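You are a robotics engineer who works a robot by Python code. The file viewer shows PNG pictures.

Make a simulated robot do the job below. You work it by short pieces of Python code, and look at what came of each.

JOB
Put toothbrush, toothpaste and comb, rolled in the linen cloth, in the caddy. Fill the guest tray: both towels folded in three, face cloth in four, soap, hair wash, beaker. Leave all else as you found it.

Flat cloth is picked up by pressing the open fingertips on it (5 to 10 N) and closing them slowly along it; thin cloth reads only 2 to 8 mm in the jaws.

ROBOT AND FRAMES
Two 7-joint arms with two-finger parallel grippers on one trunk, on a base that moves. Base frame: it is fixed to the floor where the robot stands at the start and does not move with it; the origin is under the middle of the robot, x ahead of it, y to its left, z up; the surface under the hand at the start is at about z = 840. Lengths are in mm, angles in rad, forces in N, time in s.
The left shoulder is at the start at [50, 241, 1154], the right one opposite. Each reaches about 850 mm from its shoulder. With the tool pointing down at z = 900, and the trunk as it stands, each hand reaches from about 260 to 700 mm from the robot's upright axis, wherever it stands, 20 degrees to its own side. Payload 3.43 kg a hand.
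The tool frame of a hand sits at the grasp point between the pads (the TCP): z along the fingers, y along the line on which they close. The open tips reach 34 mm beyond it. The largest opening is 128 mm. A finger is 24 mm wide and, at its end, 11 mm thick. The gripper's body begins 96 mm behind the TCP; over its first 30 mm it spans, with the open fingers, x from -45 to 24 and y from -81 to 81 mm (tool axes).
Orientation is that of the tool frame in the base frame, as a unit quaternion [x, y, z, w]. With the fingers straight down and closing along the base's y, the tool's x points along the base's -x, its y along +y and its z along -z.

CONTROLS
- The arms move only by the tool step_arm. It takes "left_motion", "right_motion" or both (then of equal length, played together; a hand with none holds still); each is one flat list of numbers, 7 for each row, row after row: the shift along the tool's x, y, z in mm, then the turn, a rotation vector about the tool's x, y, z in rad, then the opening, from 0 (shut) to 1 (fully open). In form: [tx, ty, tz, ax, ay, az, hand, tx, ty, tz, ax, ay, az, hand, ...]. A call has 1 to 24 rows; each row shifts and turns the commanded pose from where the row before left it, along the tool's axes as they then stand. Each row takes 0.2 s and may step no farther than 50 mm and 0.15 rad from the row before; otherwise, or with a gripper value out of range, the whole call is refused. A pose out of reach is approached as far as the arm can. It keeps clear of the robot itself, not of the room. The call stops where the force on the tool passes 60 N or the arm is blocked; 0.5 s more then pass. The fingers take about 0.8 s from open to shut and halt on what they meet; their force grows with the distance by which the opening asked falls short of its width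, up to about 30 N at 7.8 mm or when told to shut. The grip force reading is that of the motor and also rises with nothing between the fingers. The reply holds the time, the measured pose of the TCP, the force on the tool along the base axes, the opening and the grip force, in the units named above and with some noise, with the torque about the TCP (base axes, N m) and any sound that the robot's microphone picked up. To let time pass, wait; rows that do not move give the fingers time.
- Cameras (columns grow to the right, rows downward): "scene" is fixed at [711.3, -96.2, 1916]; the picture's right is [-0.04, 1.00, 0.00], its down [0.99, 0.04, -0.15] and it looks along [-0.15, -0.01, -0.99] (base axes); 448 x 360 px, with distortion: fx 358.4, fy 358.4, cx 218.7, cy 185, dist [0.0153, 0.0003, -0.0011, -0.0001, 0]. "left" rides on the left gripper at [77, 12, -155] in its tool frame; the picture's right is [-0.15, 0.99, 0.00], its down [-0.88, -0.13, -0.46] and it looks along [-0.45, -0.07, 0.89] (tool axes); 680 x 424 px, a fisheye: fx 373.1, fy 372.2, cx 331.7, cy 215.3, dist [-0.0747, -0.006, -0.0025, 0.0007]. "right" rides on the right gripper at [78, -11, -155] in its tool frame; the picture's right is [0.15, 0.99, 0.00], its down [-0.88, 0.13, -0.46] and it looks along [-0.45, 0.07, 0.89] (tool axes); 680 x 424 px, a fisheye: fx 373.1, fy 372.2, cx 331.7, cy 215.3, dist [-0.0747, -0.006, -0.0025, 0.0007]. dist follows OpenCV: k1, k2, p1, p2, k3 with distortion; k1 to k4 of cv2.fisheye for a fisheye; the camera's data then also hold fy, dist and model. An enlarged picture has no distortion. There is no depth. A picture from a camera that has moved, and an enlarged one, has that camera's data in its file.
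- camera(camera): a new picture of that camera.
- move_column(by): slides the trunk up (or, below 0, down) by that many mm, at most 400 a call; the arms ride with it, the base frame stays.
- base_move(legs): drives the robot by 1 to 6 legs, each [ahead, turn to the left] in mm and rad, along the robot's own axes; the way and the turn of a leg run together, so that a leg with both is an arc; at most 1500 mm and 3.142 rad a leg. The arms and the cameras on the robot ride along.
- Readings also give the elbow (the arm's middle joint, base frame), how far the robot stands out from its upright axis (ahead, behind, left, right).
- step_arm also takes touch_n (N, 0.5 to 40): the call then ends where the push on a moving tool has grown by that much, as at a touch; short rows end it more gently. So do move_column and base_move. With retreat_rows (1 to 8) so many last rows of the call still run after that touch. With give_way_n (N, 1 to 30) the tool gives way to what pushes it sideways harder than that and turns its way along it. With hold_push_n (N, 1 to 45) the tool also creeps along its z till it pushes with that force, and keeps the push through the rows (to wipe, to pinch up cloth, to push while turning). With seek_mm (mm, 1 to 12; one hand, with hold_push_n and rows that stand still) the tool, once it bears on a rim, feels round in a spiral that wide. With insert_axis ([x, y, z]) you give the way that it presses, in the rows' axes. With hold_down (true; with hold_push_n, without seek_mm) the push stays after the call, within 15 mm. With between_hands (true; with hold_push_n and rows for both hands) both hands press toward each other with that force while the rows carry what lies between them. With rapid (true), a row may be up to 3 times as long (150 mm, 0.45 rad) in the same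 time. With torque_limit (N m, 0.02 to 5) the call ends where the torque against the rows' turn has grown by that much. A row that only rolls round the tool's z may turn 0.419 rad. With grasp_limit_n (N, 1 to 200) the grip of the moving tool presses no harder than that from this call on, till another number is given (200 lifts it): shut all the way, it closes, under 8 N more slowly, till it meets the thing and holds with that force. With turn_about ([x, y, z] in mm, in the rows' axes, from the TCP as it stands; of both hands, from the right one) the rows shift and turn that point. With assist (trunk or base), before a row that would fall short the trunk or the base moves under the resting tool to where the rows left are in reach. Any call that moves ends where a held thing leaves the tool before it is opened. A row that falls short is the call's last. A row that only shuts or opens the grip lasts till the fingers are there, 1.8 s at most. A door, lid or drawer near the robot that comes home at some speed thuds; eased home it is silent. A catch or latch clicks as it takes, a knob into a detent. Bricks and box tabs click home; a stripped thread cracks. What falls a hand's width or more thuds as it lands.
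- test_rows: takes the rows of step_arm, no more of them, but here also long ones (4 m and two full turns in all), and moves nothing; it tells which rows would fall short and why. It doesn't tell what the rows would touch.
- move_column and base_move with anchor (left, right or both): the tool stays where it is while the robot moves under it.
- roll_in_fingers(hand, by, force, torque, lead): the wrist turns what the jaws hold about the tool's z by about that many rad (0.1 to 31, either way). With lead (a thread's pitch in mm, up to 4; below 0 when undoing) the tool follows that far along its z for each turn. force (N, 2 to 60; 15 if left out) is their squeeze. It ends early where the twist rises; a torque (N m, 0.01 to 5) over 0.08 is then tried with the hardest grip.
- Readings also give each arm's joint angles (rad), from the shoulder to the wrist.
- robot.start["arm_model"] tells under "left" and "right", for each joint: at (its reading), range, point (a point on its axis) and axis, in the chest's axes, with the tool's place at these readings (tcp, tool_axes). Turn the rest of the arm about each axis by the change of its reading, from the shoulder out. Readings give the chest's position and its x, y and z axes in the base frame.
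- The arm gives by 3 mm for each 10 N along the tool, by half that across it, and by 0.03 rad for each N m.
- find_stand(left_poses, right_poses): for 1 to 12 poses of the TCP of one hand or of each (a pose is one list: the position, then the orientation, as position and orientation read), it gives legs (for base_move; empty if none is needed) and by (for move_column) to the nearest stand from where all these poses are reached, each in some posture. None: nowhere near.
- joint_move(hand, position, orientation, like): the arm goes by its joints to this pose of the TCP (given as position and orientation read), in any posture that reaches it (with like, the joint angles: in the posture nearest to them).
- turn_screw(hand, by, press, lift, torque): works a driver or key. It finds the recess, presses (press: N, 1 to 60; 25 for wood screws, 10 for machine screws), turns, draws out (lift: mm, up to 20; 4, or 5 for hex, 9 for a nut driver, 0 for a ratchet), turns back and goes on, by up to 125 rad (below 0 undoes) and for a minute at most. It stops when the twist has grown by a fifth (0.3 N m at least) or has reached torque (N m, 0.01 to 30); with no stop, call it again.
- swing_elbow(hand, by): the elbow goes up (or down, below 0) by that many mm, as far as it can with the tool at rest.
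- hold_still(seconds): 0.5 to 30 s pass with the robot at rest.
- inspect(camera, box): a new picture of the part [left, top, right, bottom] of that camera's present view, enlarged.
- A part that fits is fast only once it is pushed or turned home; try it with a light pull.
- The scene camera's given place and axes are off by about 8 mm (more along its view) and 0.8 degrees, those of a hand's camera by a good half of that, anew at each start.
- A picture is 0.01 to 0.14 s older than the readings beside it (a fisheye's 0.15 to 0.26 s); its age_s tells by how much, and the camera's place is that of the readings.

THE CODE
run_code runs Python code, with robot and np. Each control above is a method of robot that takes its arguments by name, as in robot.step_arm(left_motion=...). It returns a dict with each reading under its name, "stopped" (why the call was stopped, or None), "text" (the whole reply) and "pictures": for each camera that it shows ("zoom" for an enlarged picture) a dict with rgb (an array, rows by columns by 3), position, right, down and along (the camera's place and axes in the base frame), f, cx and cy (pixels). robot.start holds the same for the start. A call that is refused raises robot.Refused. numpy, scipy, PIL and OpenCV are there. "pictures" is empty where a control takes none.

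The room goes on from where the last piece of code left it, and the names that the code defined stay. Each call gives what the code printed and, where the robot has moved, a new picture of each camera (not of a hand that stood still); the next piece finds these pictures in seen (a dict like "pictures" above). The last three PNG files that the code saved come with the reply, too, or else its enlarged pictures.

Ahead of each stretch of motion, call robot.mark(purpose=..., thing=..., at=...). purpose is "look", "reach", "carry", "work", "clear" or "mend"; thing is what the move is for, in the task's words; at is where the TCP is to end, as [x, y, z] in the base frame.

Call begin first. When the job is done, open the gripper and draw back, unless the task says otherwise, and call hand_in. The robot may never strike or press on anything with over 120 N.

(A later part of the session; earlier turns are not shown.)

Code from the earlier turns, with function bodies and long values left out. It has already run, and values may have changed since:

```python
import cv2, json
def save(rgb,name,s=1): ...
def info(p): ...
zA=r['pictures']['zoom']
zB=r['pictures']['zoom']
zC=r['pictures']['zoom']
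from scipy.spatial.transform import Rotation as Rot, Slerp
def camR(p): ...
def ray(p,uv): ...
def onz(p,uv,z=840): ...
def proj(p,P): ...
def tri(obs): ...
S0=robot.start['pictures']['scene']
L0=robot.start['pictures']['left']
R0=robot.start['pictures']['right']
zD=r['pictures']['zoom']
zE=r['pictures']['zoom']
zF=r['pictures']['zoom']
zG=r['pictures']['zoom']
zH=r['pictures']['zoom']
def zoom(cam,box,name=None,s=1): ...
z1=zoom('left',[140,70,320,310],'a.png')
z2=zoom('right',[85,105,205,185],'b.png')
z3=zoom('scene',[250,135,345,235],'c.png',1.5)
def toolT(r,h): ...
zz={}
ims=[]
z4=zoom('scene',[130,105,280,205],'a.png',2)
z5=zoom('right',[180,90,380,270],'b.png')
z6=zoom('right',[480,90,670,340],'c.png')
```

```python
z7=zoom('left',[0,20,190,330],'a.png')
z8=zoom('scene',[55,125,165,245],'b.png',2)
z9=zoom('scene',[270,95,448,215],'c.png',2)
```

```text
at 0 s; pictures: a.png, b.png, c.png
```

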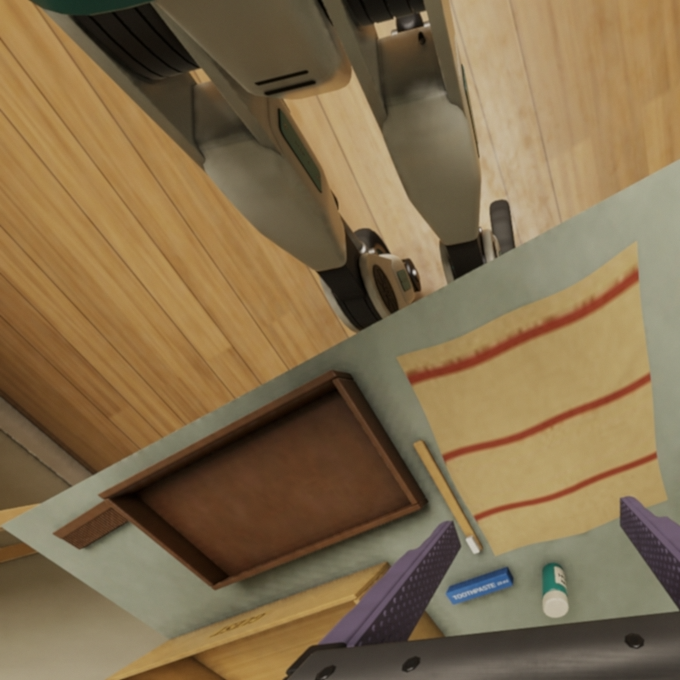

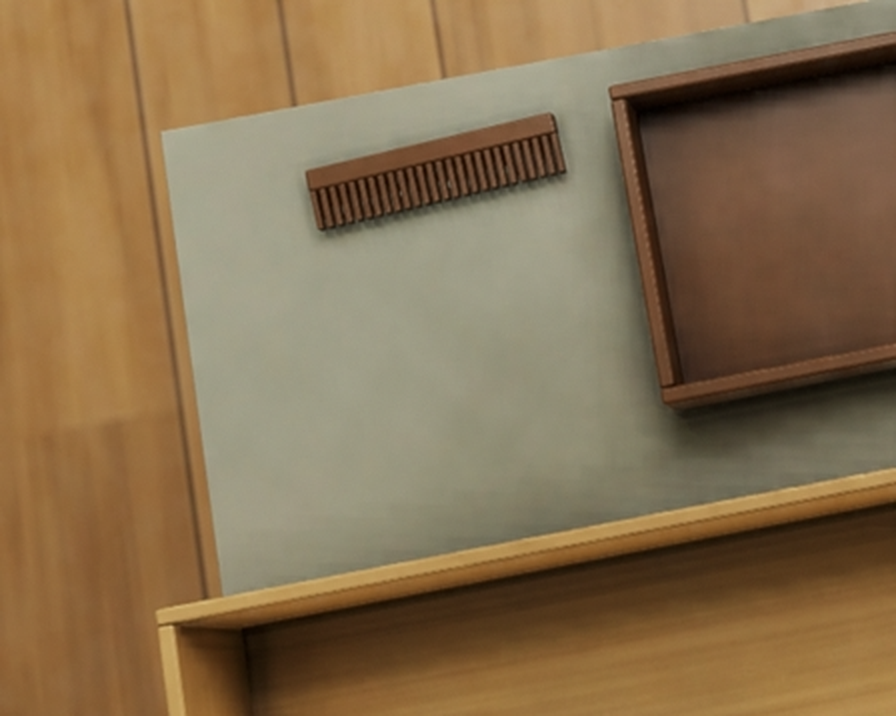

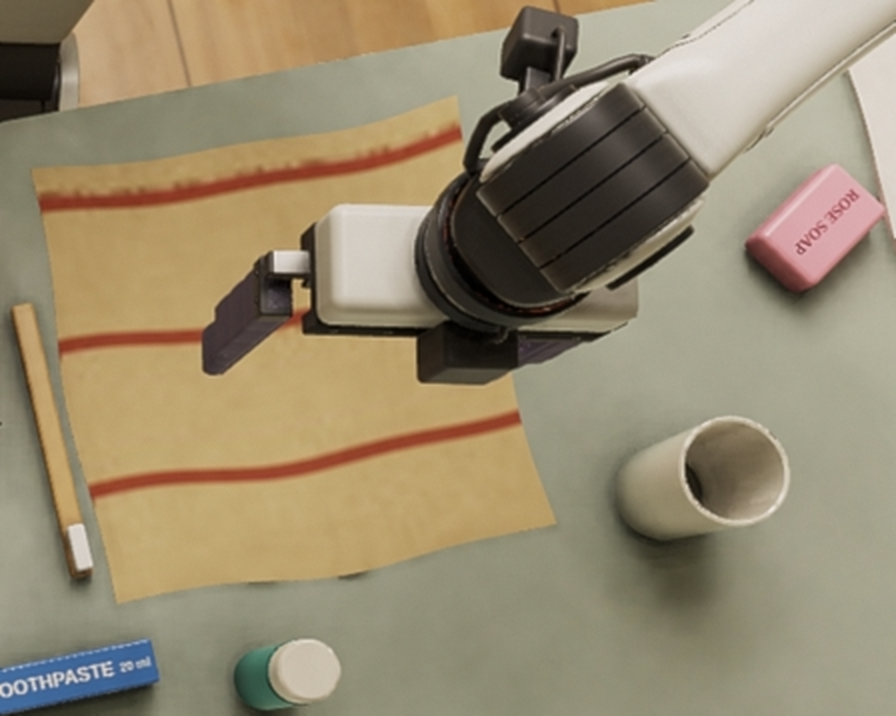

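```python
from scipy.optimize import least_squares
CAL={'scene':np.zeros(6),'left':np.zeros(6),'right':np.zeros(6)}
def camname(p):
    if 'cam' in p: return p['cam']
    raise Exception('no cam')
def corr(p,c=None):
    c=CAL[p['cam']] if c is None else c
    R=camR(p); q=dict(p)
    q['position']=np.array(p['position'],float)+c[:3]@R
    R2=Rot.from_rotvec(c[3:]).as_matrix().T@R
    q['right'],q['down'],q['along']=R2
    return q
for p in (S0,z3,z4,z8,z9,zH): p['cam']='scene'
for p in (L0,z1,z7,zA,zB,zD,zG,zz['left',0],zz['left',1]): p['cam']='left'
for p in (R0,z2,z5,z6,zC,zE,zF,zz['right',0],zz['right',1]): p['cam']='right'
def zoom(cam,box,name=None,s=1):
    r=robot.inspect(camera=cam,box=[int(b) for b in box]); p=r['pictures']['zoom']; p['cam']=cam
    if name: save(p['rgb'],name,s)
    return p
OBS=[]
def ob(p,s,**k):
    for n,uv in k.items(): OBS.append((p,(np.array(uv,float)+.5)/s-.5,n))
ob(z4,2,cadNR=(43,266),cadNL=(766,127),cadFL=(836,435),cadFR=(97,582),trayNL=(640,588),brushA=(849,297))
ob(z8,2,tabNR=(162,131),combNR=(305,171),combNL=(554,113),combFL=(566,171),combFR=(318,230),cadNR=(609,87),trayNR=(156,611))
ob(z9,2,linNR=(33,169),linNL=(457,96),linFL=(556,524),linFR=(117,603),brushA=(11,306))
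ob(z3,1.5,linFR=(312,367),brushA=(200,53),pasteFR=(161,491),pasteFL=(358,449),pasteNR=(152,446))
ob(z1,1,linFR=(470,469),brushA=(186,79),pasteFR=(322,638),pasteFL=(529,572),pasteNR=(297,600))
ob(z7,1,linNR=(397,358),linNL=(637,242),linFL=(667,500),linFR=(496,555),tabNR=(2,526),cadNR=(101,496),trayNL=(386,563))
ob(z2,1,combNR=(120,349),combFR=(173,448))
ob(z5,1,cadNR=(79,164),cadFR=(183,590))
ob(z6,1,linNR=(174,155),linNL=(563,133),linFL=(381,444),cadNL=(115,158),brushA=(107,272))
ob(zE,1,tabNR=(287,451))
ob(zA,1,towNR=(522,115)); ob(z9,2,towNR=(848,69))
FING=[] # picture, pixel, hand pose, sign x, sign y
for h,i,uv,sx,sy in [('left',0,(373,244),1,-1),('left',0,(458,508),-1,-1),('left',1,(906-680,238),1,1),('left',1,(904-680,517),-1,1),
                     ('right',0,(435,253),1,-1),('right',0,(435,545),-1,-1),('right',1,(977-680,238),1,1),('right',1,(889-680,500),-1,1)]:
    FING.append((zz[h,i],np.array(uv,float),toolT(robot.start,h),sx,sy))
ZFIX={'linNR':1,'linNL':1,'linFL':1,'linFR':1,'tabNR':0,'towNR':5}
ZT=840.; ZTsig=3
def BA(show=True):
    global PTS,ZTfit
    names=sorted({o[2] for o in OBS}); cams=['scene','left','right']
    X0=[]
    for n in names:
        o=[(corr(p),uv) for p,uv,m in OBS if m==n]
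        X0.append(onz(o[0][0],[o[0][1]],850)[0] if len({tuple(np.round(p['position'])) for p,_ in o})<2 else tri(o)[0])
    x0=np.r_[np.concatenate([CAL[c] for c in cams]),ZT,12,65,33,np.ravel(X0)]
    def res(x,det=False):
        C={c:x[6*i:6*i+6] for i,c in enumerate(cams)}; zt=x[18]; fx,fy,fz=x[19:22]; X=x[22:].reshape(-1,3); r=[]; D=[]
        for p,uv,n in OBS:
            q=corr(p,C[p['cam']]); P=X[names.index(n)]; d=np.linalg.norm(P-q['position'])
            e=(proj(q,P)[0]-uv); sig=np.hypot(1.0,0.7*q['f']/d)
            r+=list(e/sig); D.append((n,p['cam'],np.round(e*d/q['f'],1)))
        for p,uv,(P,R),sx,sy in FING:
            q=corr(p,C[p['cam']]); e=proj(q,P+R@np.array([sx*fx,sy*fy,fz]))[0]-uv; r+=list(e/8); D.append(('fing',p['cam'],np.round(e/13,1)))
        for n,dz in ZFIX.items():
            if n in names: r.append((X[names.index(n),2]-zt-dz)/1.)
        r+=list(C['scene']/[6,6,12,.01,.01,.01])+list(C['left']/[3,3,5,.005,.005,.005])+list(C['right']/[3,3,5,.005,.005,.005])
        r+=[(zt-ZT)/ZTsig,(fx-12)/.7,(fy-65)/1.2,(fz-33.5)/1]
        return D if det else np.array(r)
    s=least_squares(res,x0,loss='soft_l1',x_scale=np.r_[[1,1,1,.002,.002,.002]*3,np.ones(len(x0)-18)])
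    for i,c in enumerate(cams): CAL[c]=s.x[6*i:6*i+6]
    PTS=dict(zip(names,s.x[22:].reshape(-1,3))); ZTfit=s.x[18]
    if show:
        for c in cams: print(c,CAL[c][:3],np.degrees(CAL[c][3:]).round(2).tolist())
        print('zt,fing',s.x[18:22],'cost',s.cost)
        for d in res(s.x,True):
            if np.abs(d[2]).max()>1.2: print('  ',d)
BA()
for n,P in PTS.items(): print(n,P)
```

```text
scene [ 8.1 -0.5 -8.6] [0.05, 0.24, 0.51]
left [ 2.3 -2.2  2.2] [0.1, 0.48, 0.04]
right [ 1.4 -0.3  3.2] [0.52, -0.03, -0.38]
zt,fing [840.1  11.9  65.8  33.3] cost 23.735281686365465
   ('trayNL', 'scene', array([0.8, 1.5]))
   ('linNL', 'left', array([-1.3, -0.1]))
   ('linFL', 'left', array([ 0.2, -1.3]))
   ('tabNR', 'left', array([0.7, 2.7]))
   ('trayNL', 'left', array([-4. , -2.3]))
   ('towNR', 'left', array([1.7, 1.5]))
   ('towNR', 'scene', array([ -3. , -20.1]))
brushA [415.   71.6 845.5]
cadFL [465.7  80.5 739. ]
cadFR [ 578.  -304.9  868.2]
cadNL [332.6  24.9 870.1]
cadNR [ 417.1 -341.6  868.2]
combFL [ 444.1 -379.7  794.6]
combFR [ 490.6 -492.5  843.9]
combNL [ 442.5 -357.8  909.4]
combNR [ 460.2 -501.1  846.2]
linFL [539.1 402.3 841.6]
linFR [594.7 136.9 841.2]
linNL [269.7 351.3 840.9]
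linNR [325.3  84.7 841.1]
pasteFL [641.3 157.4 862.4]
pasteFR [667.3  49.7 859.4]
pasteNR [643.1  44.8 859.4]
tabNR [ 438.9 -579.3  839.9]
towNR [228.1 592.9 844.8]
trayNL [572.7 -33.2 854.9]
trayNR [ 685.9 -591.4  764.5]
at 0 s; pictures: none, as the robot has not moved
```

```python
OBS[:]=[o for o in OBS if o[2] not in('towNR','trayNL')]
BA()
def W(p,uv,z=840,s=1): return onz(corr(p),(np.array(uv,float)+.5)/s-.5,z)
def TRI(*a): return tri([(corr(p),(np.array(uv,float)+.5)/s-.5) for p,uv,s in a])
print('waist slot',TRI((zF,(560,104),1),(zH,(510,71),2)))
print('post R foot',W(zE,[[320,404]],0),W(zH,[[49,370]],0,2),'post L foot',W(zF,[[610,211]],0),'table legs',W(zF,[[500,260],[295,276]],0))
print('tray top NL',TRI((z4,(640,588),2),(zE,(607,599),1)), 'tray NR',TRI((z8,(156,611),2),(zG,(67,430),1)))
print('beaker top',TRI((z9,(737,471),2),(zA,(345,520),1),(z6,(578,498),1)))
print('hair top',TRI((z9,(307,670),2),(zA,(126,635),1)))
print('brush',W(z1,[[186,79],[215,68],[424,445]],846),W(z3,[[201,53],[222,50],[286,338],[266,342]],846,1.5))
print('paste',W(z3,[[152,446],[349,405],[358,449],[161,491]],861,1.5))
print('comb',W(z8,[[305,171],[554,113],[566,171],[318,230]],845,2),W(z2,[[121,350],[549,293],[581,399],[173,448]],845))
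def Rdown(yaw,tx=0,ty=0):
    # tool down; tx, ty: extra turns about the tool's own x, y
    return Rot.from_euler('z',yaw).as_matrix()@np.diag([-1.,1,-1])@Rot.from_rotvec([tx,ty,0]).as_matrix()
def pose7(P,R): return list(map(float,P))+list(map(float,Rot.from_matrix(R).as_quat()))
cu=np.array([np.cos(.195),np.sin(.195),0]); cv=np.array([-cu[1],cu[0],0]); Z=np.array([0,0,1.])
N0=np.array([297.5,218,874]); F0=np.array([567,270,874])
Lp=[pose7(N0+20*cu+108*cv,Rdown(.195+np.pi/2)),pose7(F0-20*cu+108*cv,Rdown(.195+np.pi/2)),pose7([497,90,874],Rdown(.22))]
Rp=[pose7(N0+20*cu-108*cv,Rdown(.195-np.pi/2)),pose7(F0-20*cu-108*cv,Rdown(.195-np.pi/2)),pose7([465,-432,874],Rdown(.26-np.pi/2)),pose7([645,100,880],Rdown(.23-np.pi/2))]
print(robot.find_stand(left_poses=Lp,right_poses=Rp))
```

```text
scene [ 3.5 -0.9 -8.6] [0.02, 0.46, 0.66]
left [ 2.4 -2.6  2.3] [-0.01, 0.46, 0.01]
right [ 1.4 -0.5  3.4] [0.47, -0.03, -0.31]
zt,fing [840.3  11.9  65.7  33.3] cost 7.0041570302297105
   ('cadNR', 'left', array([-0.2, -1.6]))
waist slot (array([135.4,   1. , 979.5]), [0.1, 0.1])
post R foot [[  453.  -1140.8     0. ]] [[  450.8 -1140.6     0. ]] post L foot [[-203.2 1413.4    0. ]] table legs [[ 149.9  899.2    0. ]
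 [ 469.  -518.4    0. ]]
tray top NL (array([581.7, -39. , 930. ]), [0.5, 0.5]) tray NR (array([ 691. , -519.5,  927.8]), [2.9, 2.9])
beaker top (array([519.7, 468.5, 923.2]), [0.7, 0.8, 0.5])
hair top (array([638.4, 223.1, 924.8]), [0.3, 0.3])
brush [[415.3  72.  846. ]
 [413.2  83.9 846. ]
 [577.6 120.4 846. ]] [[415.8  72.3 846. ]
 [413.6  84.4 846. ]
 [579.9 120.9 846. ]
 [582.5 109.6 846. ]]
paste [[643.6  43.8 861. ]
 [618.1 152.7 861. ]
 [642.3 157.5 861. ]
 [668.2  49.  861. ]]
comb [[ 459.4 -500.8  845. ]
 [ 425.  -374.6  845. ]
 [ 455.6 -366.5  845. ]
 [ 490.2 -491.6  845. ]] [[ 460.8 -501.5  845. ]
 [ 424.6 -374.   845. ]
 [ 455.5 -366.1  845. ]
 [ 490.  -491.6  845. ]]
{'stopped': None, 'text': 'legs: [[0.0, -0.464], [167.7, 0.0], [0.0, 0.988]]\nby: 0.0', 'legs': [[0.0, -0.464], [167.7, 0.0], [0.0, 0.988]], 'by': 0.0, 'pictures': {}}
at 0 s; pictures: scene
```

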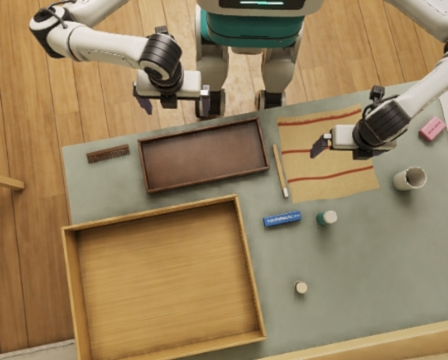

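```python
AM=robot.start['arm_model']
def fk(h,q,full=False):
    m=AM[h]; R=np.eye(3); t=np.zeros(3); ax=[]; pt=[]
    for i in range(7):
        a=R@np.array(m['axis'][i]); a/=np.linalg.norm(a); p=R@np.array(m['point'][i])+t; ax.append(a); pt.append(p)
        Ri=Rot.from_rotvec(a*(q[i]-m['at'][i])).as_matrix()
        R=Ri@R; t=Ri@(t-p)+p
    P=R@np.array(m['tcp'])+t; T=R@np.array(m['tool_axes']).T
    return (P,T,np.array(ax),np.array(pt)) if full else (P,T)
def ik(h,P,R,q0,it=80):
    lo,hi=np.array(AM[h]['range']).T; lo=lo+.04; hi=hi-.04; q=np.array(q0,float)
    for k in range(it):
        p,T,ax,pt=fk(h,q,True); e=np.r_[(P-p)/300,Rot.from_matrix(R@T.T).as_rotvec()]
        if np.abs(e).max()<3e-4: break
        J=np.vstack([np.cross(ax,p-pt).T/300,ax.T])
        free=np.ones(7)
        for _ in range(2):
            Jf=J*free; dq=Jf.T@np.linalg.solve(Jf@Jf.T+2e-3*np.eye(6),e)
            free=free*~(((q<=lo)&(dq<0))|((q>=hi)&(dq>0)))
        dq*=min(1,.25/max(np.abs(dq).max(),1e-9)); q=np.clip(q+dq,lo,hi)
    p,T=fk(h,q); return q,np.linalg.norm(P-p),np.linalg.norm(Rot.from_matrix(R@T.T).as_rotvec())
def inchest(P,R,st):
    x,y,th,z=st; Rz=Rot.from_euler('z',th).as_matrix()
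    return Rz.T@(np.array(P,float)-[x,y,z]),Rz.T@R
def chk(h,poses,st,q0=None):
    q=np.array(AM[h]['at'] if q0 is None else q0)
    for P,R in poses:
        q,e,a=ik(h,*inchest(P,R,st),q)
        print('  ',h,np.round(P),'err %.0f %.2f'%(e,a),np.round(q,2).tolist())
PL=[([497,96,874],Rdown(.22)),(N0+110*cu+[0,0,60],Rdown(1.0)),(N0+110*cu,Rdown(.195+np.pi/2)),(N0+20*cu+108*cv,Rdown(.195+np.pi/2)),(F0-20*cu+108*cv,Rdown(.195+np.pi/2))]
PR=[([465,-432,874],Rdown(.26-np.pi/2)),([643,100,880],Rdown(.23-np.pi/2)),(N0+110*cu,Rdown(.195-np.pi/2)),(N0+20*cu-108*cv,Rdown(.195-np.pi/2)),(F0-20*cu-108*cv,Rdown(.195-np.pi/2)),([430,-150,890],Rdown(.23-np.pi/2))]
for st in [(0,0,.38,1154),(55,15,.38,1154),(75,15,.4,1154)]:
    print(st); chk('left',PL,st); chk('right',PR,st)
```

```text
(0, 0, 0.38, 1154)
   left [497  96 874] err 0 0.00 [1.52, -0.18, -1.66, 0.95, -1.56, 1.48, -2.17]
   left [405. 239. 934.] err 0 0.00 [1.65, 0.41, -1.62, 1.62, -1.5, 1.55, -1.31]
   left [405. 239. 874.] err 0 0.00 [1.56, 0.4, -1.69, 1.61, -1.59, 1.45, -0.54]
   left [296. 328. 874.] err 0 0.00 [1.58, 0.86, -1.73, 2.04, -1.64, 1.43, -0.57]
   left [526. 372. 874.] err 0 0.00 [1.53, 0.19, -1.67, 0.71, -1.51, 1.47, -1.24]
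   right [ 465 -432  874] err 0 0.00 [1.36, 1.87, -1.56, 1.84, -1.56, 1.37, -1.49]
   right [643 100 880] err 0 0.00 [1.48, 0.14, -1.48, 0.62, -1.68, 1.54, -0.95]
   right [405. 239. 874.] err 0 0.00 [1.43, -0.04, -1.52, 1.23, -1.72, 1.58, -0.12]
   right [338. 116. 874.] err 0 0.00 [1.39, 0.31, -1.53, 1.92, -1.74, 1.61, 0.22]
   right [568. 160. 874.] err 0 0.00 [1.46, 0.11, -1.5, 0.89, -1.69, 1.54, -0.61]
   right [ 430 -150  890] err 0 0.00 [1.39, 1.28, -1.48, 2.25, -1.66, 1.54, -0.46]
(55, 15, 0.38, 1154)
   left [497  96 874] err 0 0.00 [1.54, -0.07, -1.67, 1.28, -1.58, 1.47, -1.95]
   left [405. 239. 934.] err 0 0.00 [1.66, 0.49, -1.62, 1.87, -1.5, 1.54, -1.14]
   left [405. 239. 874.] err 0 0.00 [1.56, 0.48, -1.7, 1.86, -1.62, 1.44, -0.37]
   left [296. 328. 874.] err 0 0.00 [1.59, 0.96, -1.76, 2.26, -1.67, 1.43, -0.44]
   left [526. 372. 874.] err 0 0.00 [1.56, 0.42, -1.7, 1.18, -1.53, 1.44, -0.99]
   right [ 465 -432  874] err 0 0.00 [1.39, 2.06, -1.62, 1.98, -1.58, 1.35, -1.53]
   right [643 100 880] err 0 0.00 [1.47, 0.36, -1.52, 1.12, -1.66, 1.54, -0.66]
   right [405. 239. 874.] err 0 0.00 [1.44, -0.01, -1.56, 1.45, -1.71, 1.57, 0.08]
   right [338. 116. 874.] err 0 0.00 [1.41, 0.28, -1.58, 2.08, -1.73, 1.6, 0.42]
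   right [568. 160. 874.] err 0 0.00 [1.46, 0.25, -1.54, 1.26, -1.67, 1.54, -0.38]
   right [ 430 -150  890] err 0 0.00 [1.43, 1.4, -1.54, 2.45, -1.67, 1.52, -0.36]
(75, 15, 0.4, 1154)
   left [497  96 874] err 0 0.00 [1.54, -0.06, -1.68, 1.37, -1.58, 1.46, -1.89]
   left [405. 239. 934.] err 0 0.00 [1.66, 0.5, -1.62, 1.94, -1.5, 1.54, -1.11]
   left [405. 239. 874.] err 0 0.00 [1.57, 0.49, -1.71, 1.93, -1.62, 1.44, -0.34]
   left [296. 328. 874.] err 0 0.00 [1.59, 0.98, -1.76, 2.31, -1.69, 1.43, -0.43]
   left [526. 372. 874.] err 0 0.00 [1.56, 0.45, -1.7, 1.27, -1.54, 1.44, -0.95]
   right [ 465 -432  874] err 0 0.00 [1.42, 2.16, -1.65, 2.04, -1.59, 1.35, -1.54]
   right [643 100 880] err 0 0.00 [1.48, 0.43, -1.55, 1.26, -1.64, 1.53, -0.57]
   right [405. 239. 874.] err 0 0.00 [1.45, -0.0, -1.58, 1.52, -1.69, 1.56, 0.16]
   right [338. 116. 874.] err 0 0.00 [1.43, 0.26, -1.61, 2.13, -1.73, 1.58, 0.51]
   right [568. 160. 874.] err 0 0.00 [1.48, 0.3, -1.57, 1.37, -1.66, 1.53, -0.29]
   right [ 430 -150  890] err 11 0.03 [1.57, 1.42, -1.7, 2.47, -1.65, 1.5, -0.35]
at 0 s; pictures: none, as the robot has not moved
```

```python
ST=dict(robot.start); GR={'left':1.0,'right':1.0}
def upd(r):
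    for k,v in r.items():
        if k not in('pictures',): ST[k]=v
    return r
def cur(h): return toolT(ST,h)
def dense(h,wps,rad):
    P0,R0=cur(h); Ps=[P0]; Rs=[R0]; Gs=[GR[h]]
    for w in wps:
        Ps.append(Ps[-1] if w[0] is None else np.array(w[0],float)); Rs.append(Rs[-1] if len(w)<2 or w[1] is None else w[1])
        Gs.append(Gs[-1] if len(w)<3 or w[2] is None else w[2]/128)
    Ps=np.array(Ps); n=len(Ps)-1; s=np.linspace(0,n,n*60+1)
    P=np.c_[[np.interp(s,np.arange(n+1),Ps[:,k]) for k in range(3)]].T
    L=np.linalg.norm(np.diff(Ps,axis=0),axis=1)
    for i in range(1,n):
        if min(L[i-1],L[i])<1 or rad<=0: continue
        a=min(.5,rad/L[i-1]); b=min(.5,rad/L[i]); A=Ps[i]+(Ps[i-1]-Ps[i])*a; B=Ps[i]+(Ps[i+1]-Ps[i])*b
        m=(s>=i-a)&(s<=i+b); t=np.where(s[m]<i,.5*(s[m]-(i-a))/a,.5+.5*(s[m]-i)/b)[:,None]
        P[m]=(1-t)**2*A+2*t*(1-t)*Ps[i]+t*t*B
    sl=Slerp(np.arange(n+1),Rot.from_matrix(Rs))
    return s,P,sl,np.interp(s,np.arange(n+1),Gs)
def costs(D,v,w):
    s,P,sl,G=D; R=sl(s); dth=(R[:-1].inv()*R[1:]).magnitude()
    return np.maximum.reduce([np.linalg.norm(np.diff(P,axis=0),axis=1)/v,dth/w,np.abs(np.diff(G))/.25])+1e-6
def ease(N,ramp):
    t=(np.arange(N)+.5); w=np.minimum(1,np.minimum(t,N-t)/ramp) if ramp>0 else np.ones(N)
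    return np.cumsum(w)/w.sum(), w.sum()
def plan(left=None,right=None,v=44,w=.135,rad=50,ramp=1.6,sync=False,n=None):
    H={h:x for h,x in(('left',left),('right',right)) if x}
    D={h:dense(h,x,rad) for h,x in H.items()}; C={h:costs(D[h],v,w) for h in H}
    if sync: c=np.maximum(C['left'],C['right']); C={h:c for h in H}
    T=max(c.sum() for c in C.values()); N=1
    while ease(N,ramp)[1]<T and not(N==1 and T<.5): N+=1
    if n: N=max(N,n)
    f=ease(N,ramp)[0]; out={}
    for h in H:
        s,P,sl,G=D[h]; cc=np.r_[0,np.cumsum(C[h])]; sk=np.clip(np.interp(f*cc[-1],cc,s),0,s[-1])
        Pk=np.c_[[np.interp(sk,s,P[:,k]) for k in range(3)]].T; Rk=sl(sk).as_matrix(); Gk=np.interp(sk,s,G)
        p,R=cur(h); rows=[]
        for a,b,g in zip(Pk,Rk,Gk):
            rows.append(list(R.T@(a-p))+list(Rot.from_matrix(R.T@b).as_rotvec())+[float(np.clip(g,0,1))]); p,R=a,b
        out[h]=np.array(rows)
    return out
def yawof(R): return np.arctan2(-R[0,1],R[1,1])
def show(r=None,hs=('left','right')):
    r=ST if r is None else r
    print('t',r.get('t'),'stopped:',r.get('stopped'))
    for h in hs:
        P,R=cur(h); print(' ',h,P,'yaw %.3f'%yawof(R),'zax',R[:,2].round(3).tolist(),'F',ST[h+'_wrist_force'],'w',ST[h+'_gripper_width'],'grip',ST[h+'_finger_force'],'q',np.round(ST[h+'_joint angles'],2).tolist())
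    known=('t:','left_','right_','trunk travel','robot x','stands out','chest')
    ex=[l for l in r.get('text','').split('\n') if l and not l.startswith(known)]
    if ex: print('  |',' | '.join(ex))
def run(rows,**kw):
    N=len(next(iter(rows.values()))); k=int(np.ceil(N/24)); cuts=np.linspace(0,N,k+1).round().astype(int)
    for a,b in zip(cuts[:-1],cuts[1:]):
        r=upd(robot.step_arm(**{h+'_motion':[float(x) for x in v[a:b].ravel()] for h,v in rows.items()},**kw))
        for h,v in rows.items(): GR[h]=float(v[b-1,6])
        if r['stopped']: break
    show(r,tuple(rows)); return r
def test(rows):
    N=len(next(iter(rows.values())))
    if N>24:
        o={}
        for h,v in rows.items():
            m=[]
            for i in range(0,N,2):
                a=v[i].copy()
                if i+1<N:
                    Ra=Rot.from_rotvec(a[3:6]); a[:3]+=Ra.apply(v[i+1,:3]); a[3:6]=(Ra*Rot.from_rotvec(v[i+1,3:6])).as_rotvec()
                m.append(a)
            o[h]=np.array(m)
        return test(o)
    r=robot.test_rows(**{h+'_motion':[float(x) for x in v.ravel()] for h,v in rows.items()}); print('test:',N,r['text']); return r
def go(left=None,right=None,v=44,w=.135,rad=50,ramp=1.6,sync=False,n=None,dry=False,**kw):
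    rows=plan(left,right,v,w,rad,ramp,sync,n)
    return test(rows) if dry else run(rows,**kw)
def grip(left=None,right=None,n=1,**kw):
    rows={}
    for h,g in(('left',left),('right',right)):
        if g is not None: rows[h]=np.array([[0,0,0,0,0,0,x] for x in np.linspace(GR[h],g/128,n+1)[1:]])
    return run(rows,**kw)
def mark(p,t,at): robot.mark(purpose=p,thing=t,at=[float(x) for x in at])
def cam(c,name=None,s=1):
    p=robot.camera(camera=c)['pictures'][c]; p['cam']=c
    if name: save(p['rgb'],name,s)
    return p
def zat(c,P,half=60,name=None,s=1):
    p=cam(c); u=proj(corr(p),P)[0]; Hh,Ww=p['rgb'].shape[:2]
    b=[max(0,u[0]-half),max(0,u[1]-half),min(Ww,u[0]+half),min(Hh,u[1]+half)]
    return zoom(c,b,name,s)
combC=np.array([457.6,-433.4,0]); combY=.273
brA=np.array([414.4,78.2,0]); brB=np.array([581.,115.2,0]); brY=np.arctan2(*(brB-brA)[1::-1]); brD=(brB-brA)/np.linalg.norm(brB-brA)
brG=brA+brD*70; print(brY,brG)
Lw=[(brG+[0,0,935],Rdown(brY),26)]; Rw=[(combC+[0,0,935],Rdown(combY-np.pi/2),54)]
Rw=[([445,-390,1010],Rdown(-1.05),70)]+Rw
go(Lw,Rw,dry=True)
mark('reach','comb and toothbrush',combC+[0,0,935])
go(Lw,Rw)
za=zat('left',brG+[0,0,845],130,'a.png'); zb=zat('right',combC+[0,0,845],130,'b.png')
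```

```text
0.21854183261671375 [482.7  93.4   0. ]
test: 12 every row is in reach
t 3.5 stopped: None
  left [482.4  92.6 935.4] yaw 0.218 zax [-0.002, -0.004, -1.0] F [-1.5, -0.4, 0.5] w 26.3 grip 0.1 q [1.63, 0.44, -1.6, 1.58, -1.51, 1.57, -1.79]
  right [ 458.9 -434.1  934.8] yaw -1.297 zax [0.002, 0.003, -1.0] F [-0.2, -0.5, 0.0] w 54.2 grip 0.1 q [1.66, 1.23, -1.62, 1.61, -1.54, 1.59, -1.47]
  | left joints allow a turn about the tool's z of: [1.222, -4.712] | right joints allow a turn about the tool's z of: [4.363, -1.396]
at 3 s; pictures: scene, right, left, a.png, b.png
```

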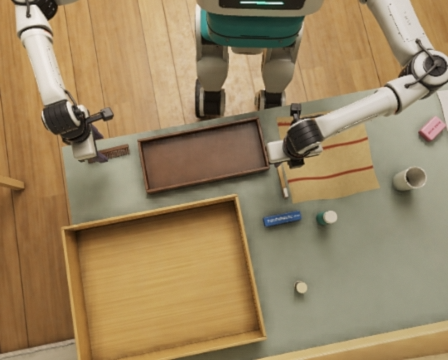

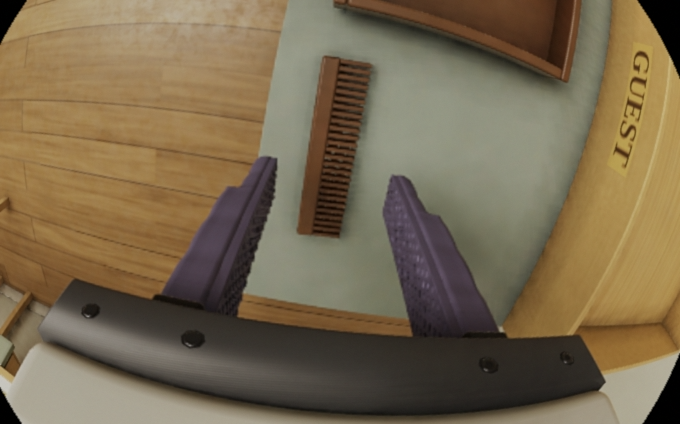

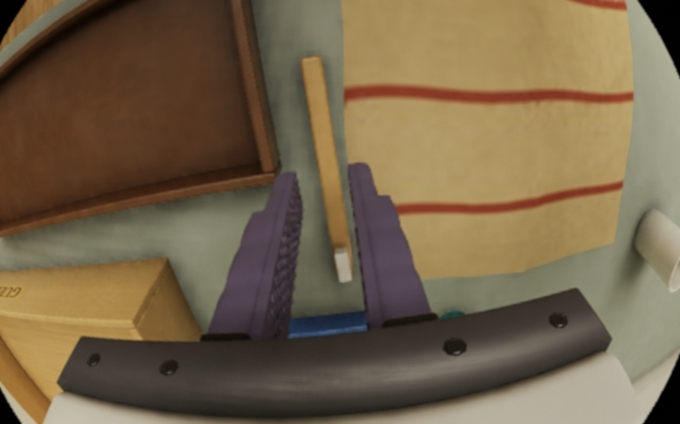

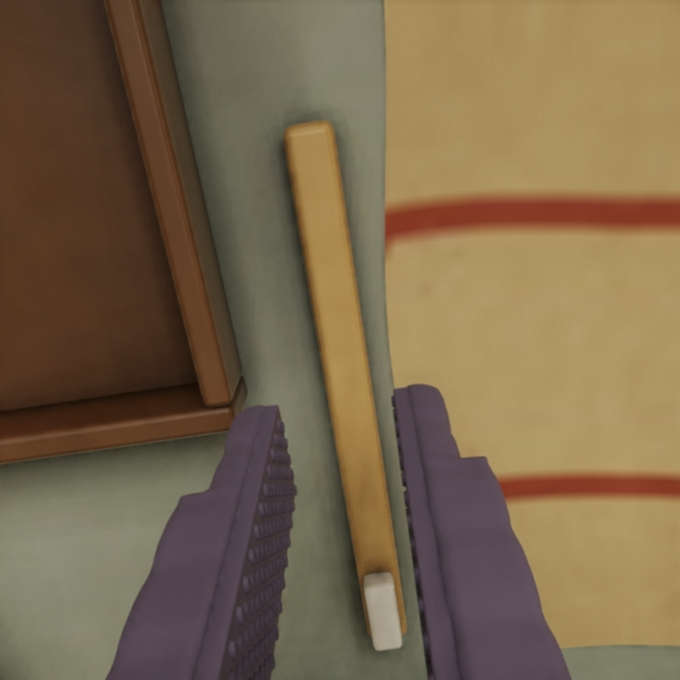

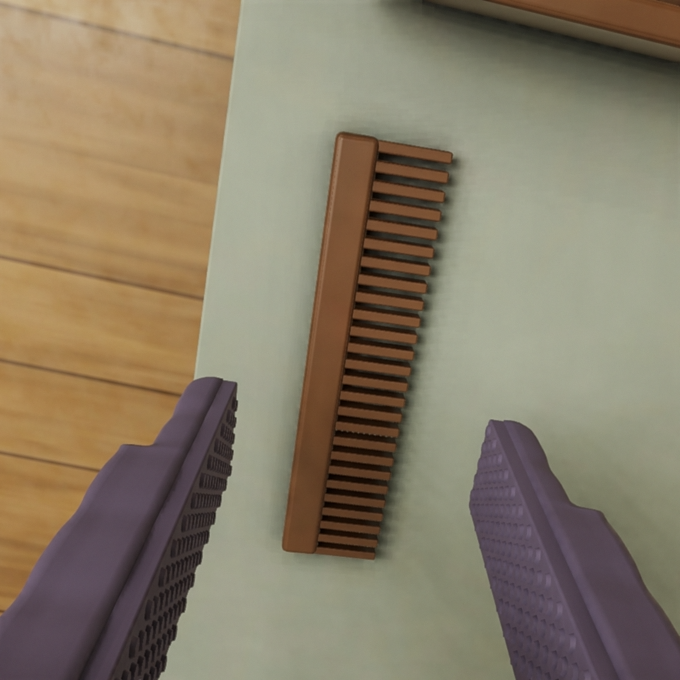

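```python
zc=zoom('right',[0,150,120,424],'a.png'); print(info(zc))
zd=zoom('right',[0,260,60,400],'b.png')
print(W(za,[[286,128],[333,122],[406,636]],846))
print(W(zb,[[336,132],[453,153],[375,556],[283,550]],845))
ob(za,1,brushA=(286,128),cadFL=(232,430)); ob(zb,1,combNL=(336,132),combFL=(453,153),combFR=(375,556),combNR=(283,550))
BA()
for n,P in PTS.items(): print(n,P)
```

```text
{'position': [427.7, -362.1, 1091.0], 'right': [0.9123, 0.4096, 0.0028], 'down': [0.3634, -0.8125, 0.4557], 'along': [0.1889, -0.4147, -0.8901], 'f': 279.1, 'cx': 598.4, 'cy': 81.3, 'age_s': 0.203, 'cam': 'right'}
[[414.   72.7 846. ]
 [411.6  85.4 846. ]
 [579.8 122.4 846. ]]
[[ 427.4 -371.7  845. ]
 [ 458.7 -363.2  845. ]
 [ 493.1 -487.4  845. ]
 [ 463.3 -498.3  845. ]]
scene [ 2.5 -0.8 -4.1] [-0.07, 0.56, 0.43]
left [ 2.  -2.2  5.4] [0.13, 0.57, -0.13]
right [ 0.7 -1.6  6.9] [0.15, 0.15, -0.5]
zt,fing [838.7  11.7  64.5  32.9] cost 12.513502002211279
   ('linFL', 'left', array([ 1.6, -0.6]))
   ('tabNR', 'left', array([0.4, 1.8]))
   ('linFL', 'right', array([-2. , -0.6]))
   ('brushA', 'right', array([ 0.5, -1.3]))
   ('brushA', 'left', array([-0.7,  1.4]))
brushA [416.5  71.9 843.6]
cadFL [494.4  61.9 868.1]
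cadFR [ 580.1 -303.2  867.4]
cadNL [334.6  24.9 867.7]
cadNR [ 419.9 -340.1  866.3]
combFL [ 458.8 -364.9  843.8]
combFR [ 493.5 -489.2  843.3]
combNL [ 427.9 -373.5  842. ]
combNR [ 463.5 -498.3  845. ]
linFL [539.9 402.4 840.8]
linFR [595.8 137.2 839.6]
linNL [271.1 350.3 839.3]
linNR [327.4  84.3 839.6]
pasteFL [642.4 157.8 860.1]
pasteFR [668.7  50.3 857. ]
pasteNR [644.5  45.4 857. ]
tabNR [ 442.4 -575.8  838.6]
trayNR [ 691.2 -515.   933.3]
at 3 s; pictures: a.png, b.png
```

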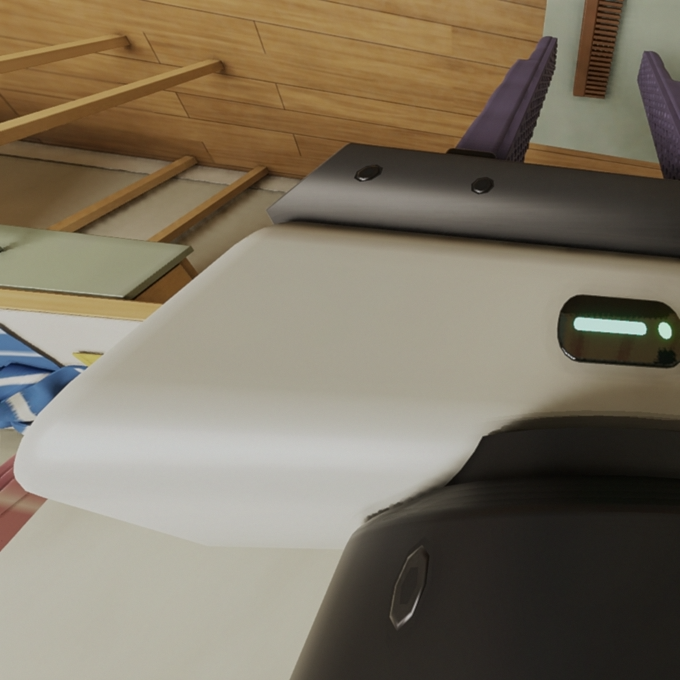

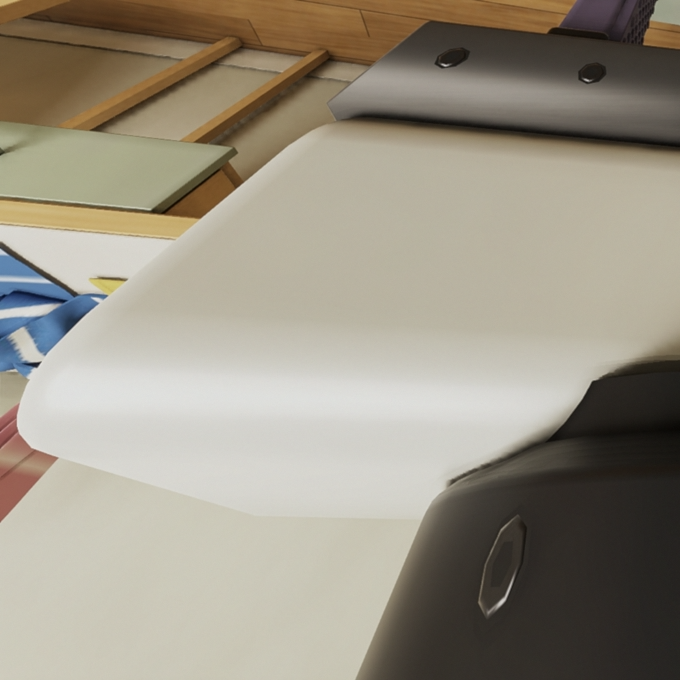

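```python
ze=zoom('right',[0,230,24,424],'a.png'); print(info(ze))
zf=zoom('right',[0,0,680,424],'b.png')
```

```text
{'position': [427.7, -362.1, 1091.0], 'right': [0.9123, 0.4096, 0.0028], 'down': [0.3634, -0.8125, 0.4557], 'along': [0.1889, -0.4147, -0.8901], 'f': 325.9, 'cx': 698.8, 'cy': -19.1, 'age_s': 0.203, 'cam': 'right'}
at 3 s; pictures: a.png, b.png
```

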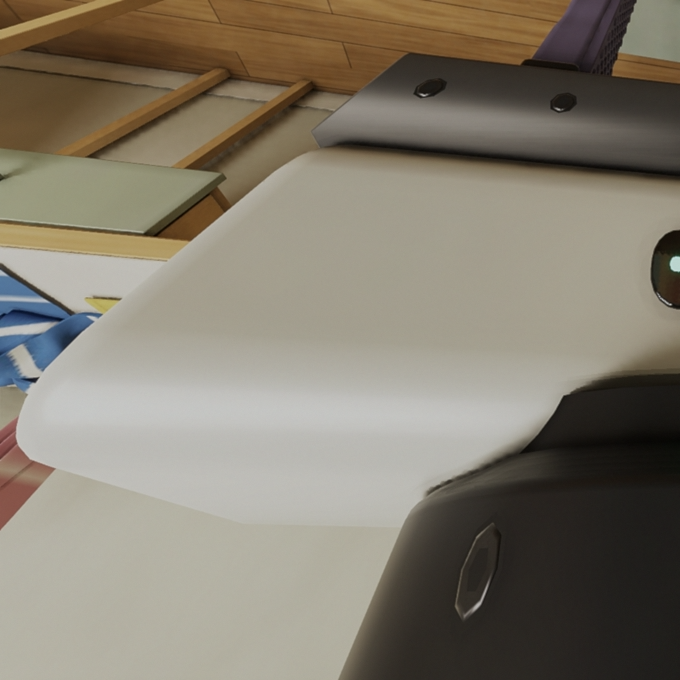

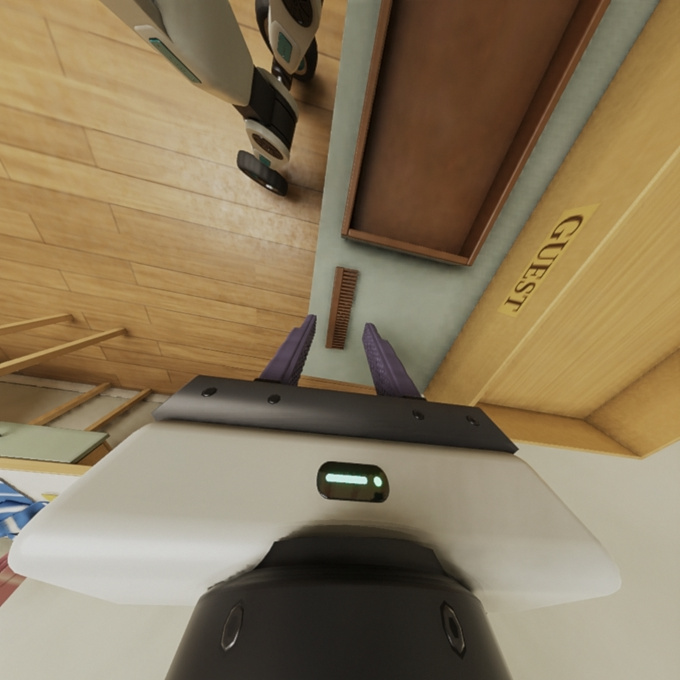

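```python
combC=np.array([460.6,-431.3,0]); brG=np.array([482.8,94.0,0])
mark('reach','comb and toothbrush',combC+[0,0,875])
go([(brG+[0,0,881],Rdown(brY),24)],[(combC+[0,0,880],Rdown(combY-np.pi/2),52)],v=25)
go(right=[(combC+[0,0,868],None)],v=2,ramp=0,touch_n=3)
```

```text
t 5.0 stopped: None
  left [481.8  93.8 880.7] yaw 0.216 zax [0.006, 0.001, -1.0] F [-0.6, -0.1, 1.2] w 24.3 grip 0.0 q [1.54, 0.44, -1.65, 1.58, -1.6, 1.48, -1.78]
  right [ 460.4 -431.1  879.4] yaw -1.297 zax [-0.005, -0.006, -1.0] F [0.1, 0.6, 0.4] w 52.0 grip 0.1 q [1.54, 1.21, -1.66, 1.6, -1.59, 1.47, -1.45]
  | left joints allow a turn about the tool's z of: [1.222, -4.712] | right joints allow a turn about the tool's z of: [4.363, -1.571]
t 6.7 stopped: stopped in row 6 (right hand): the force on the tool changed by as much as was asked; the commanded pose now lies on the row's line, as far along as the tool got
  right [ 460.2 -430.3  873.4] yaw -1.300 zax [-0.005, -0.006, -1.0] F [-0.8, 0.2, -0.3] w 52.1 grip 0.0 q [1.53, 1.21, -1.66, 1.6, -1.59, 1.45, -1.45]
  | right joints allow a turn about the tool's z of: [4.363, -1.571] | stopped in row 6 (right hand): the force on the tool changed by as much as was asked; the commanded pose now lies on the row's line, as far along as the tool got
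at 7 s; pictures: scene, right, left
```

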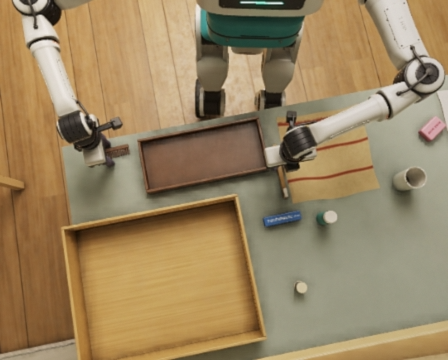

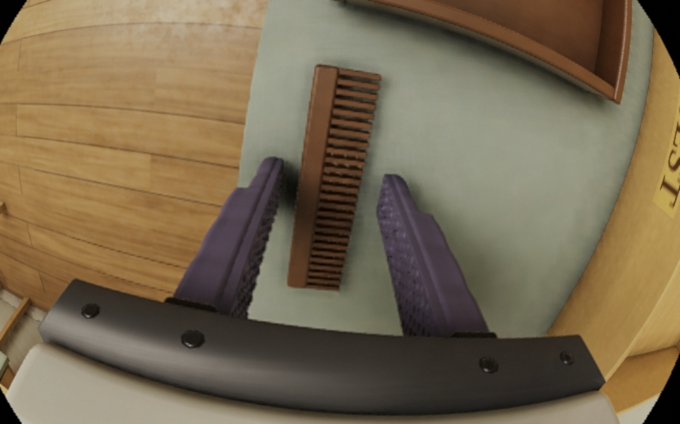

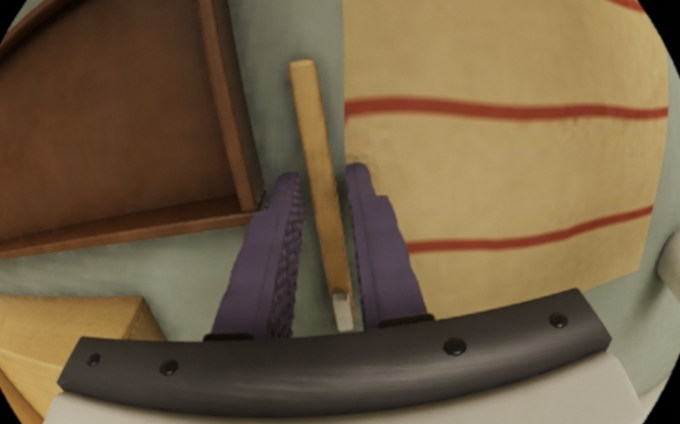

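```python
ZT=839.5; ZTsig=.6; TZ=873.5
go([(brG+[0,0,876],Rdown(brY),24)],[(combC+[0,0,874.2],Rdown(combY-np.pi/2),52)],v=10)
grip(0,0,grasp_limit_n=15)
za=zat('left',brG+[0,0,845],150,'a.png'); zb=zat('right',combC+[0,0,845],150,'b.png')
```

```text
t 7.4 stopped: None
  left [483.6  93.3 875.7] yaw 0.216 zax [0.006, 0.001, -1.0] F [0.2, -0.5, 1.4] w 24.3 grip 0.1 q [1.53, 0.44, -1.65, 1.58, -1.61, 1.47, -1.79]
  right [ 460.8 -430.8  875.2] yaw -1.297 zax [-0.002, 0.004, -1.0] F [1.3, -0.2, 0.3] w 51.8 grip 0.1 q [1.53, 1.21, -1.66, 1.6, -1.58, 1.45, -1.46]
  | left joints allow a turn about the tool's z of: [1.222, -4.712] | right joints allow a turn about the tool's z of: [4.363, -1.396]
t 8.8 stopped: None
  left [485.   94.4 875.3] yaw 0.216 zax [-0.004, 0.002, -1.0] F [0.3, -0.2, -0.1] w 13.1 grip 13.9 q [1.53, 0.44, -1.65, 1.56, -1.6, 1.48, -1.8]
  right [ 460.5 -431.1  875.3] yaw -1.301 zax [0.008, 0.004, -1.0] F [0.4, 0.4, 0.4] w 31.6 grip 12.5 q [1.53, 1.22, -1.66, 1.61, -1.59, 1.44, -1.46]
  | left joints allow a turn about the tool's z of: [1.222, -4.712] | right joints allow a turn about the tool's z of: [4.363, -1.396]
at 9 s; pictures: scene, right, left, a.png, b.png
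```

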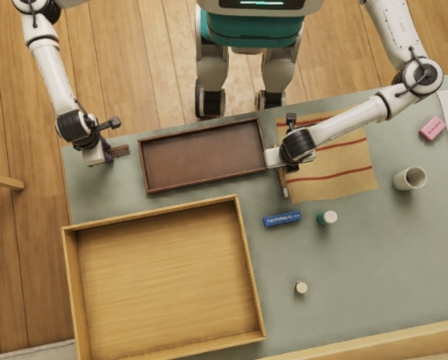

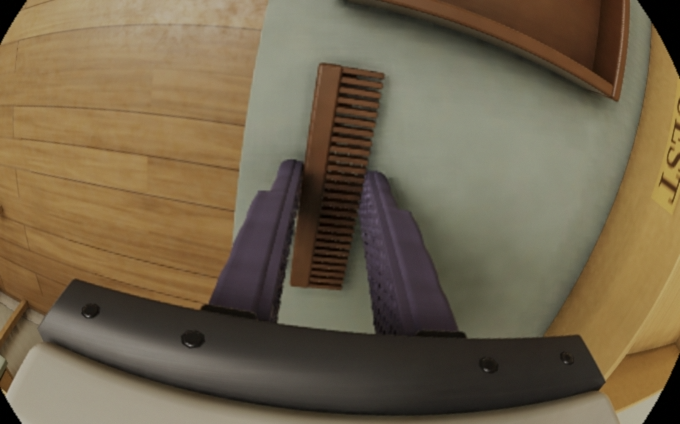

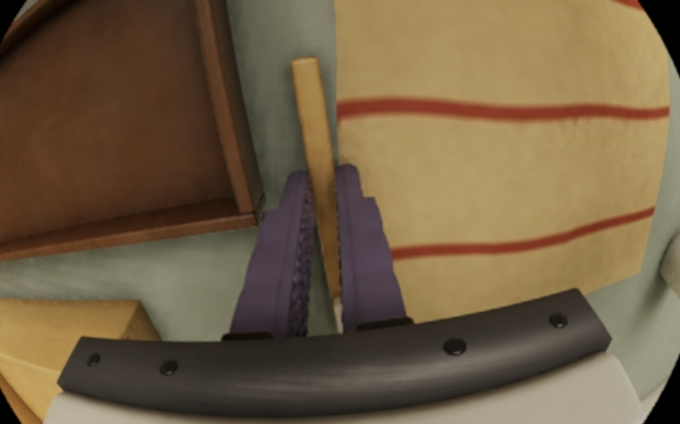

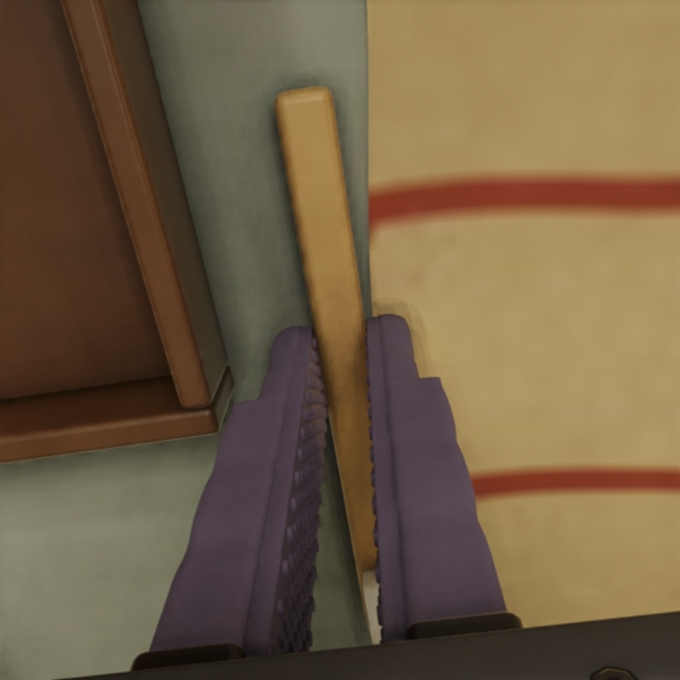

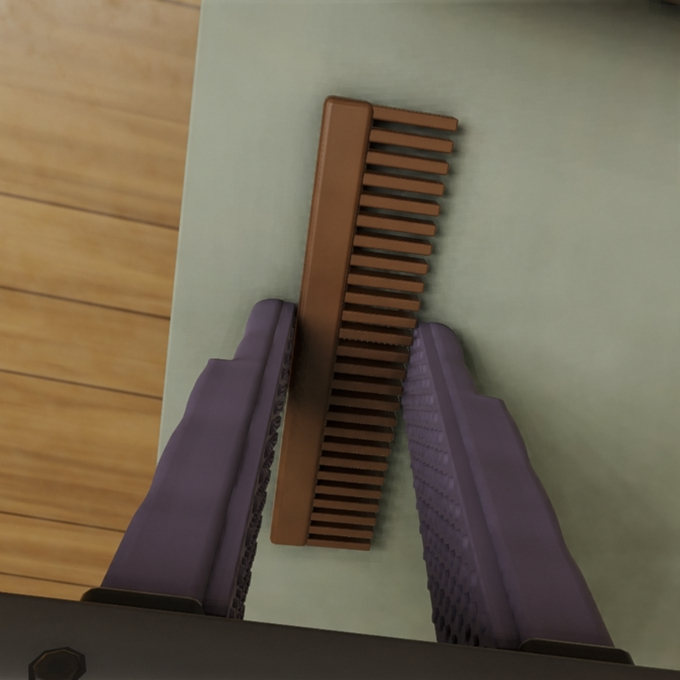

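```python
CMD={}
def cur(h):
    P,R=toolT(ST,h)
    if h in CMD:
        Pc,Rc=CMD[h]; d=Rot.from_matrix(Rc.T@R).as_rotvec()
        if np.linalg.norm(P-Pc)<3.5 and np.linalg.norm(d)<.02: return Pc,Rc
    return P,R
def meas(h): return toolT(ST,h)
def run(rows,**kw):
    N=len(next(iter(rows.values()))); k=int(np.ceil(N/24)); cuts=np.linspace(0,N,k+1).round().astype(int)
    for a,b in zip(cuts[:-1],cuts[1:]):
        st={h:cur(h) for h in rows}
        r=upd(robot.step_arm(**{h+'_motion':[float(x) for x in v[a:b].ravel()] for h,v in rows.items()},**kw))
        for h,v in rows.items():
            GR[h]=float(v[b-1,6]); P,R=st[h]
            for x in v[a:b]: P=P+R@x[:3]; R=R@Rot.from_rotvec(x[3:6]).as_matrix()
            Pm,Rm=meas(h); d=Rot.from_matrix(R.T@Rm).as_rotvec()
            if r['stopped'] or 'hold_push_n' in kw or 'give_way_n' in kw: CMD[h]=(Pm,R if np.linalg.norm(d)<.02 else Rm)
            elif np.linalg.norm(Pm-P)<3.5 and np.linalg.norm(d)<.02: CMD[h]=(P+.35*(Pm-P),R@Rot.from_rotvec(.25*d).as_matrix())
            else: CMD.pop(h,None)
        if r['stopped']: break
    show(r,tuple(rows)); return r
def show(r=None,hs=('left','right')):
    r=ST if r is None else r
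    print('t',r.get('t'),'stopped:',r.get('stopped'))
    for h in hs:
        P,R=meas(h); print(' ',h,P,'yaw %.3f'%yawof(R),'zax',R[:,2].round(3).tolist(),'F',ST[h+'_wrist_force'],'w',ST[h+'_gripper_width'],'grip',ST[h+'_finger_force'],'q',np.round(ST[h+'_joint angles'],2).tolist())
    known=('t:','left_','right_','trunk travel','robot x','stands out','chest','left joints allow','right joints allow','stopped in')
    ex=[l for l in r.get('text','').split('\n') if l and not l.startswith(known)]
    if ex: print('  |',' | '.join(ex))
def base(legs,**kw):
    r=upd(robot.base_move(legs=[[float(a),float(b)] for a,b in legs],**kw)); CMD.clear(); show(r)
    print('  base',ST['robot x, y, heading'],'chest',ST['chest position'],'out',ST['stands out']); return r
def Rz(a): return Rot.from_euler('z',a).as_matrix()
def after(legs,st=None):
    x,y,t=ST['robot x, y, heading'] if st is None else st
    for d,a in legs:
        c=d if abs(a)<1e-6 else 2*d/a*np.sin(a/2)
        x+=c*np.cos(t+a/2); y+=c*np.sin(t+a/2); t+=a
    return np.array([x,y,t])
def before(P,R,legs):
    # pose to take now so that it is (P,R) after the drive
    x,y,t=ST['robot x, y, heading']; x2,y2,t2=after(legs); M=Rz(t-t2)
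    return M@(np.array(P,float)-[x2,y2,0])+[x,y,0],M@R
LEG=[[35,.38]]
N0=np.array([299,216,0.]); 
def CL(s,t,z): return N0+cu*s+cv*t+Z*z
YL=.195+np.pi/2; YR=.195-np.pi/2
pr,Rr=before(CL(103,-10,960),Rdown(YR),LEG); pl,Rl=before(CL(92,265,1000),Rdown(YL),LEG); print(pr,pl)
Lw=[(brG+[0,5,960],Rdown(.3)),(pl,Rl)]; Rw=[(combC+[0,10,965],None),(pr,Rr)]
go(Lw,Rw,dry=True)
mark('carry','comb and toothbrush',CL(103,0,878))
go(Lw,Rw)
```

```text
[422.1  66.9 960. ] [ 461.9  339.2 1000. ]
test: 15 every row is in reach
t 12.2 stopped: None
  left [ 457.6  340.3 1000.6] yaw 1.389 zax [0.006, 0.002, -1.0] F [0.4, 0.6, -0.2] w 13.1 grip 15.0 q [1.76, 1.08, -1.56, 1.73, -1.46, 1.74, -1.09]
  right [419.3  65.6 960.1] yaw -1.748 zax [-0.004, -0.001, -1.0] F [-1.0, 0.2, 0.1] w 31.5 grip 12.9 q [1.68, 0.02, -1.57, 1.44, -1.45, 1.59, 0.03]
at 12 s; pictures: scene, right, left
```

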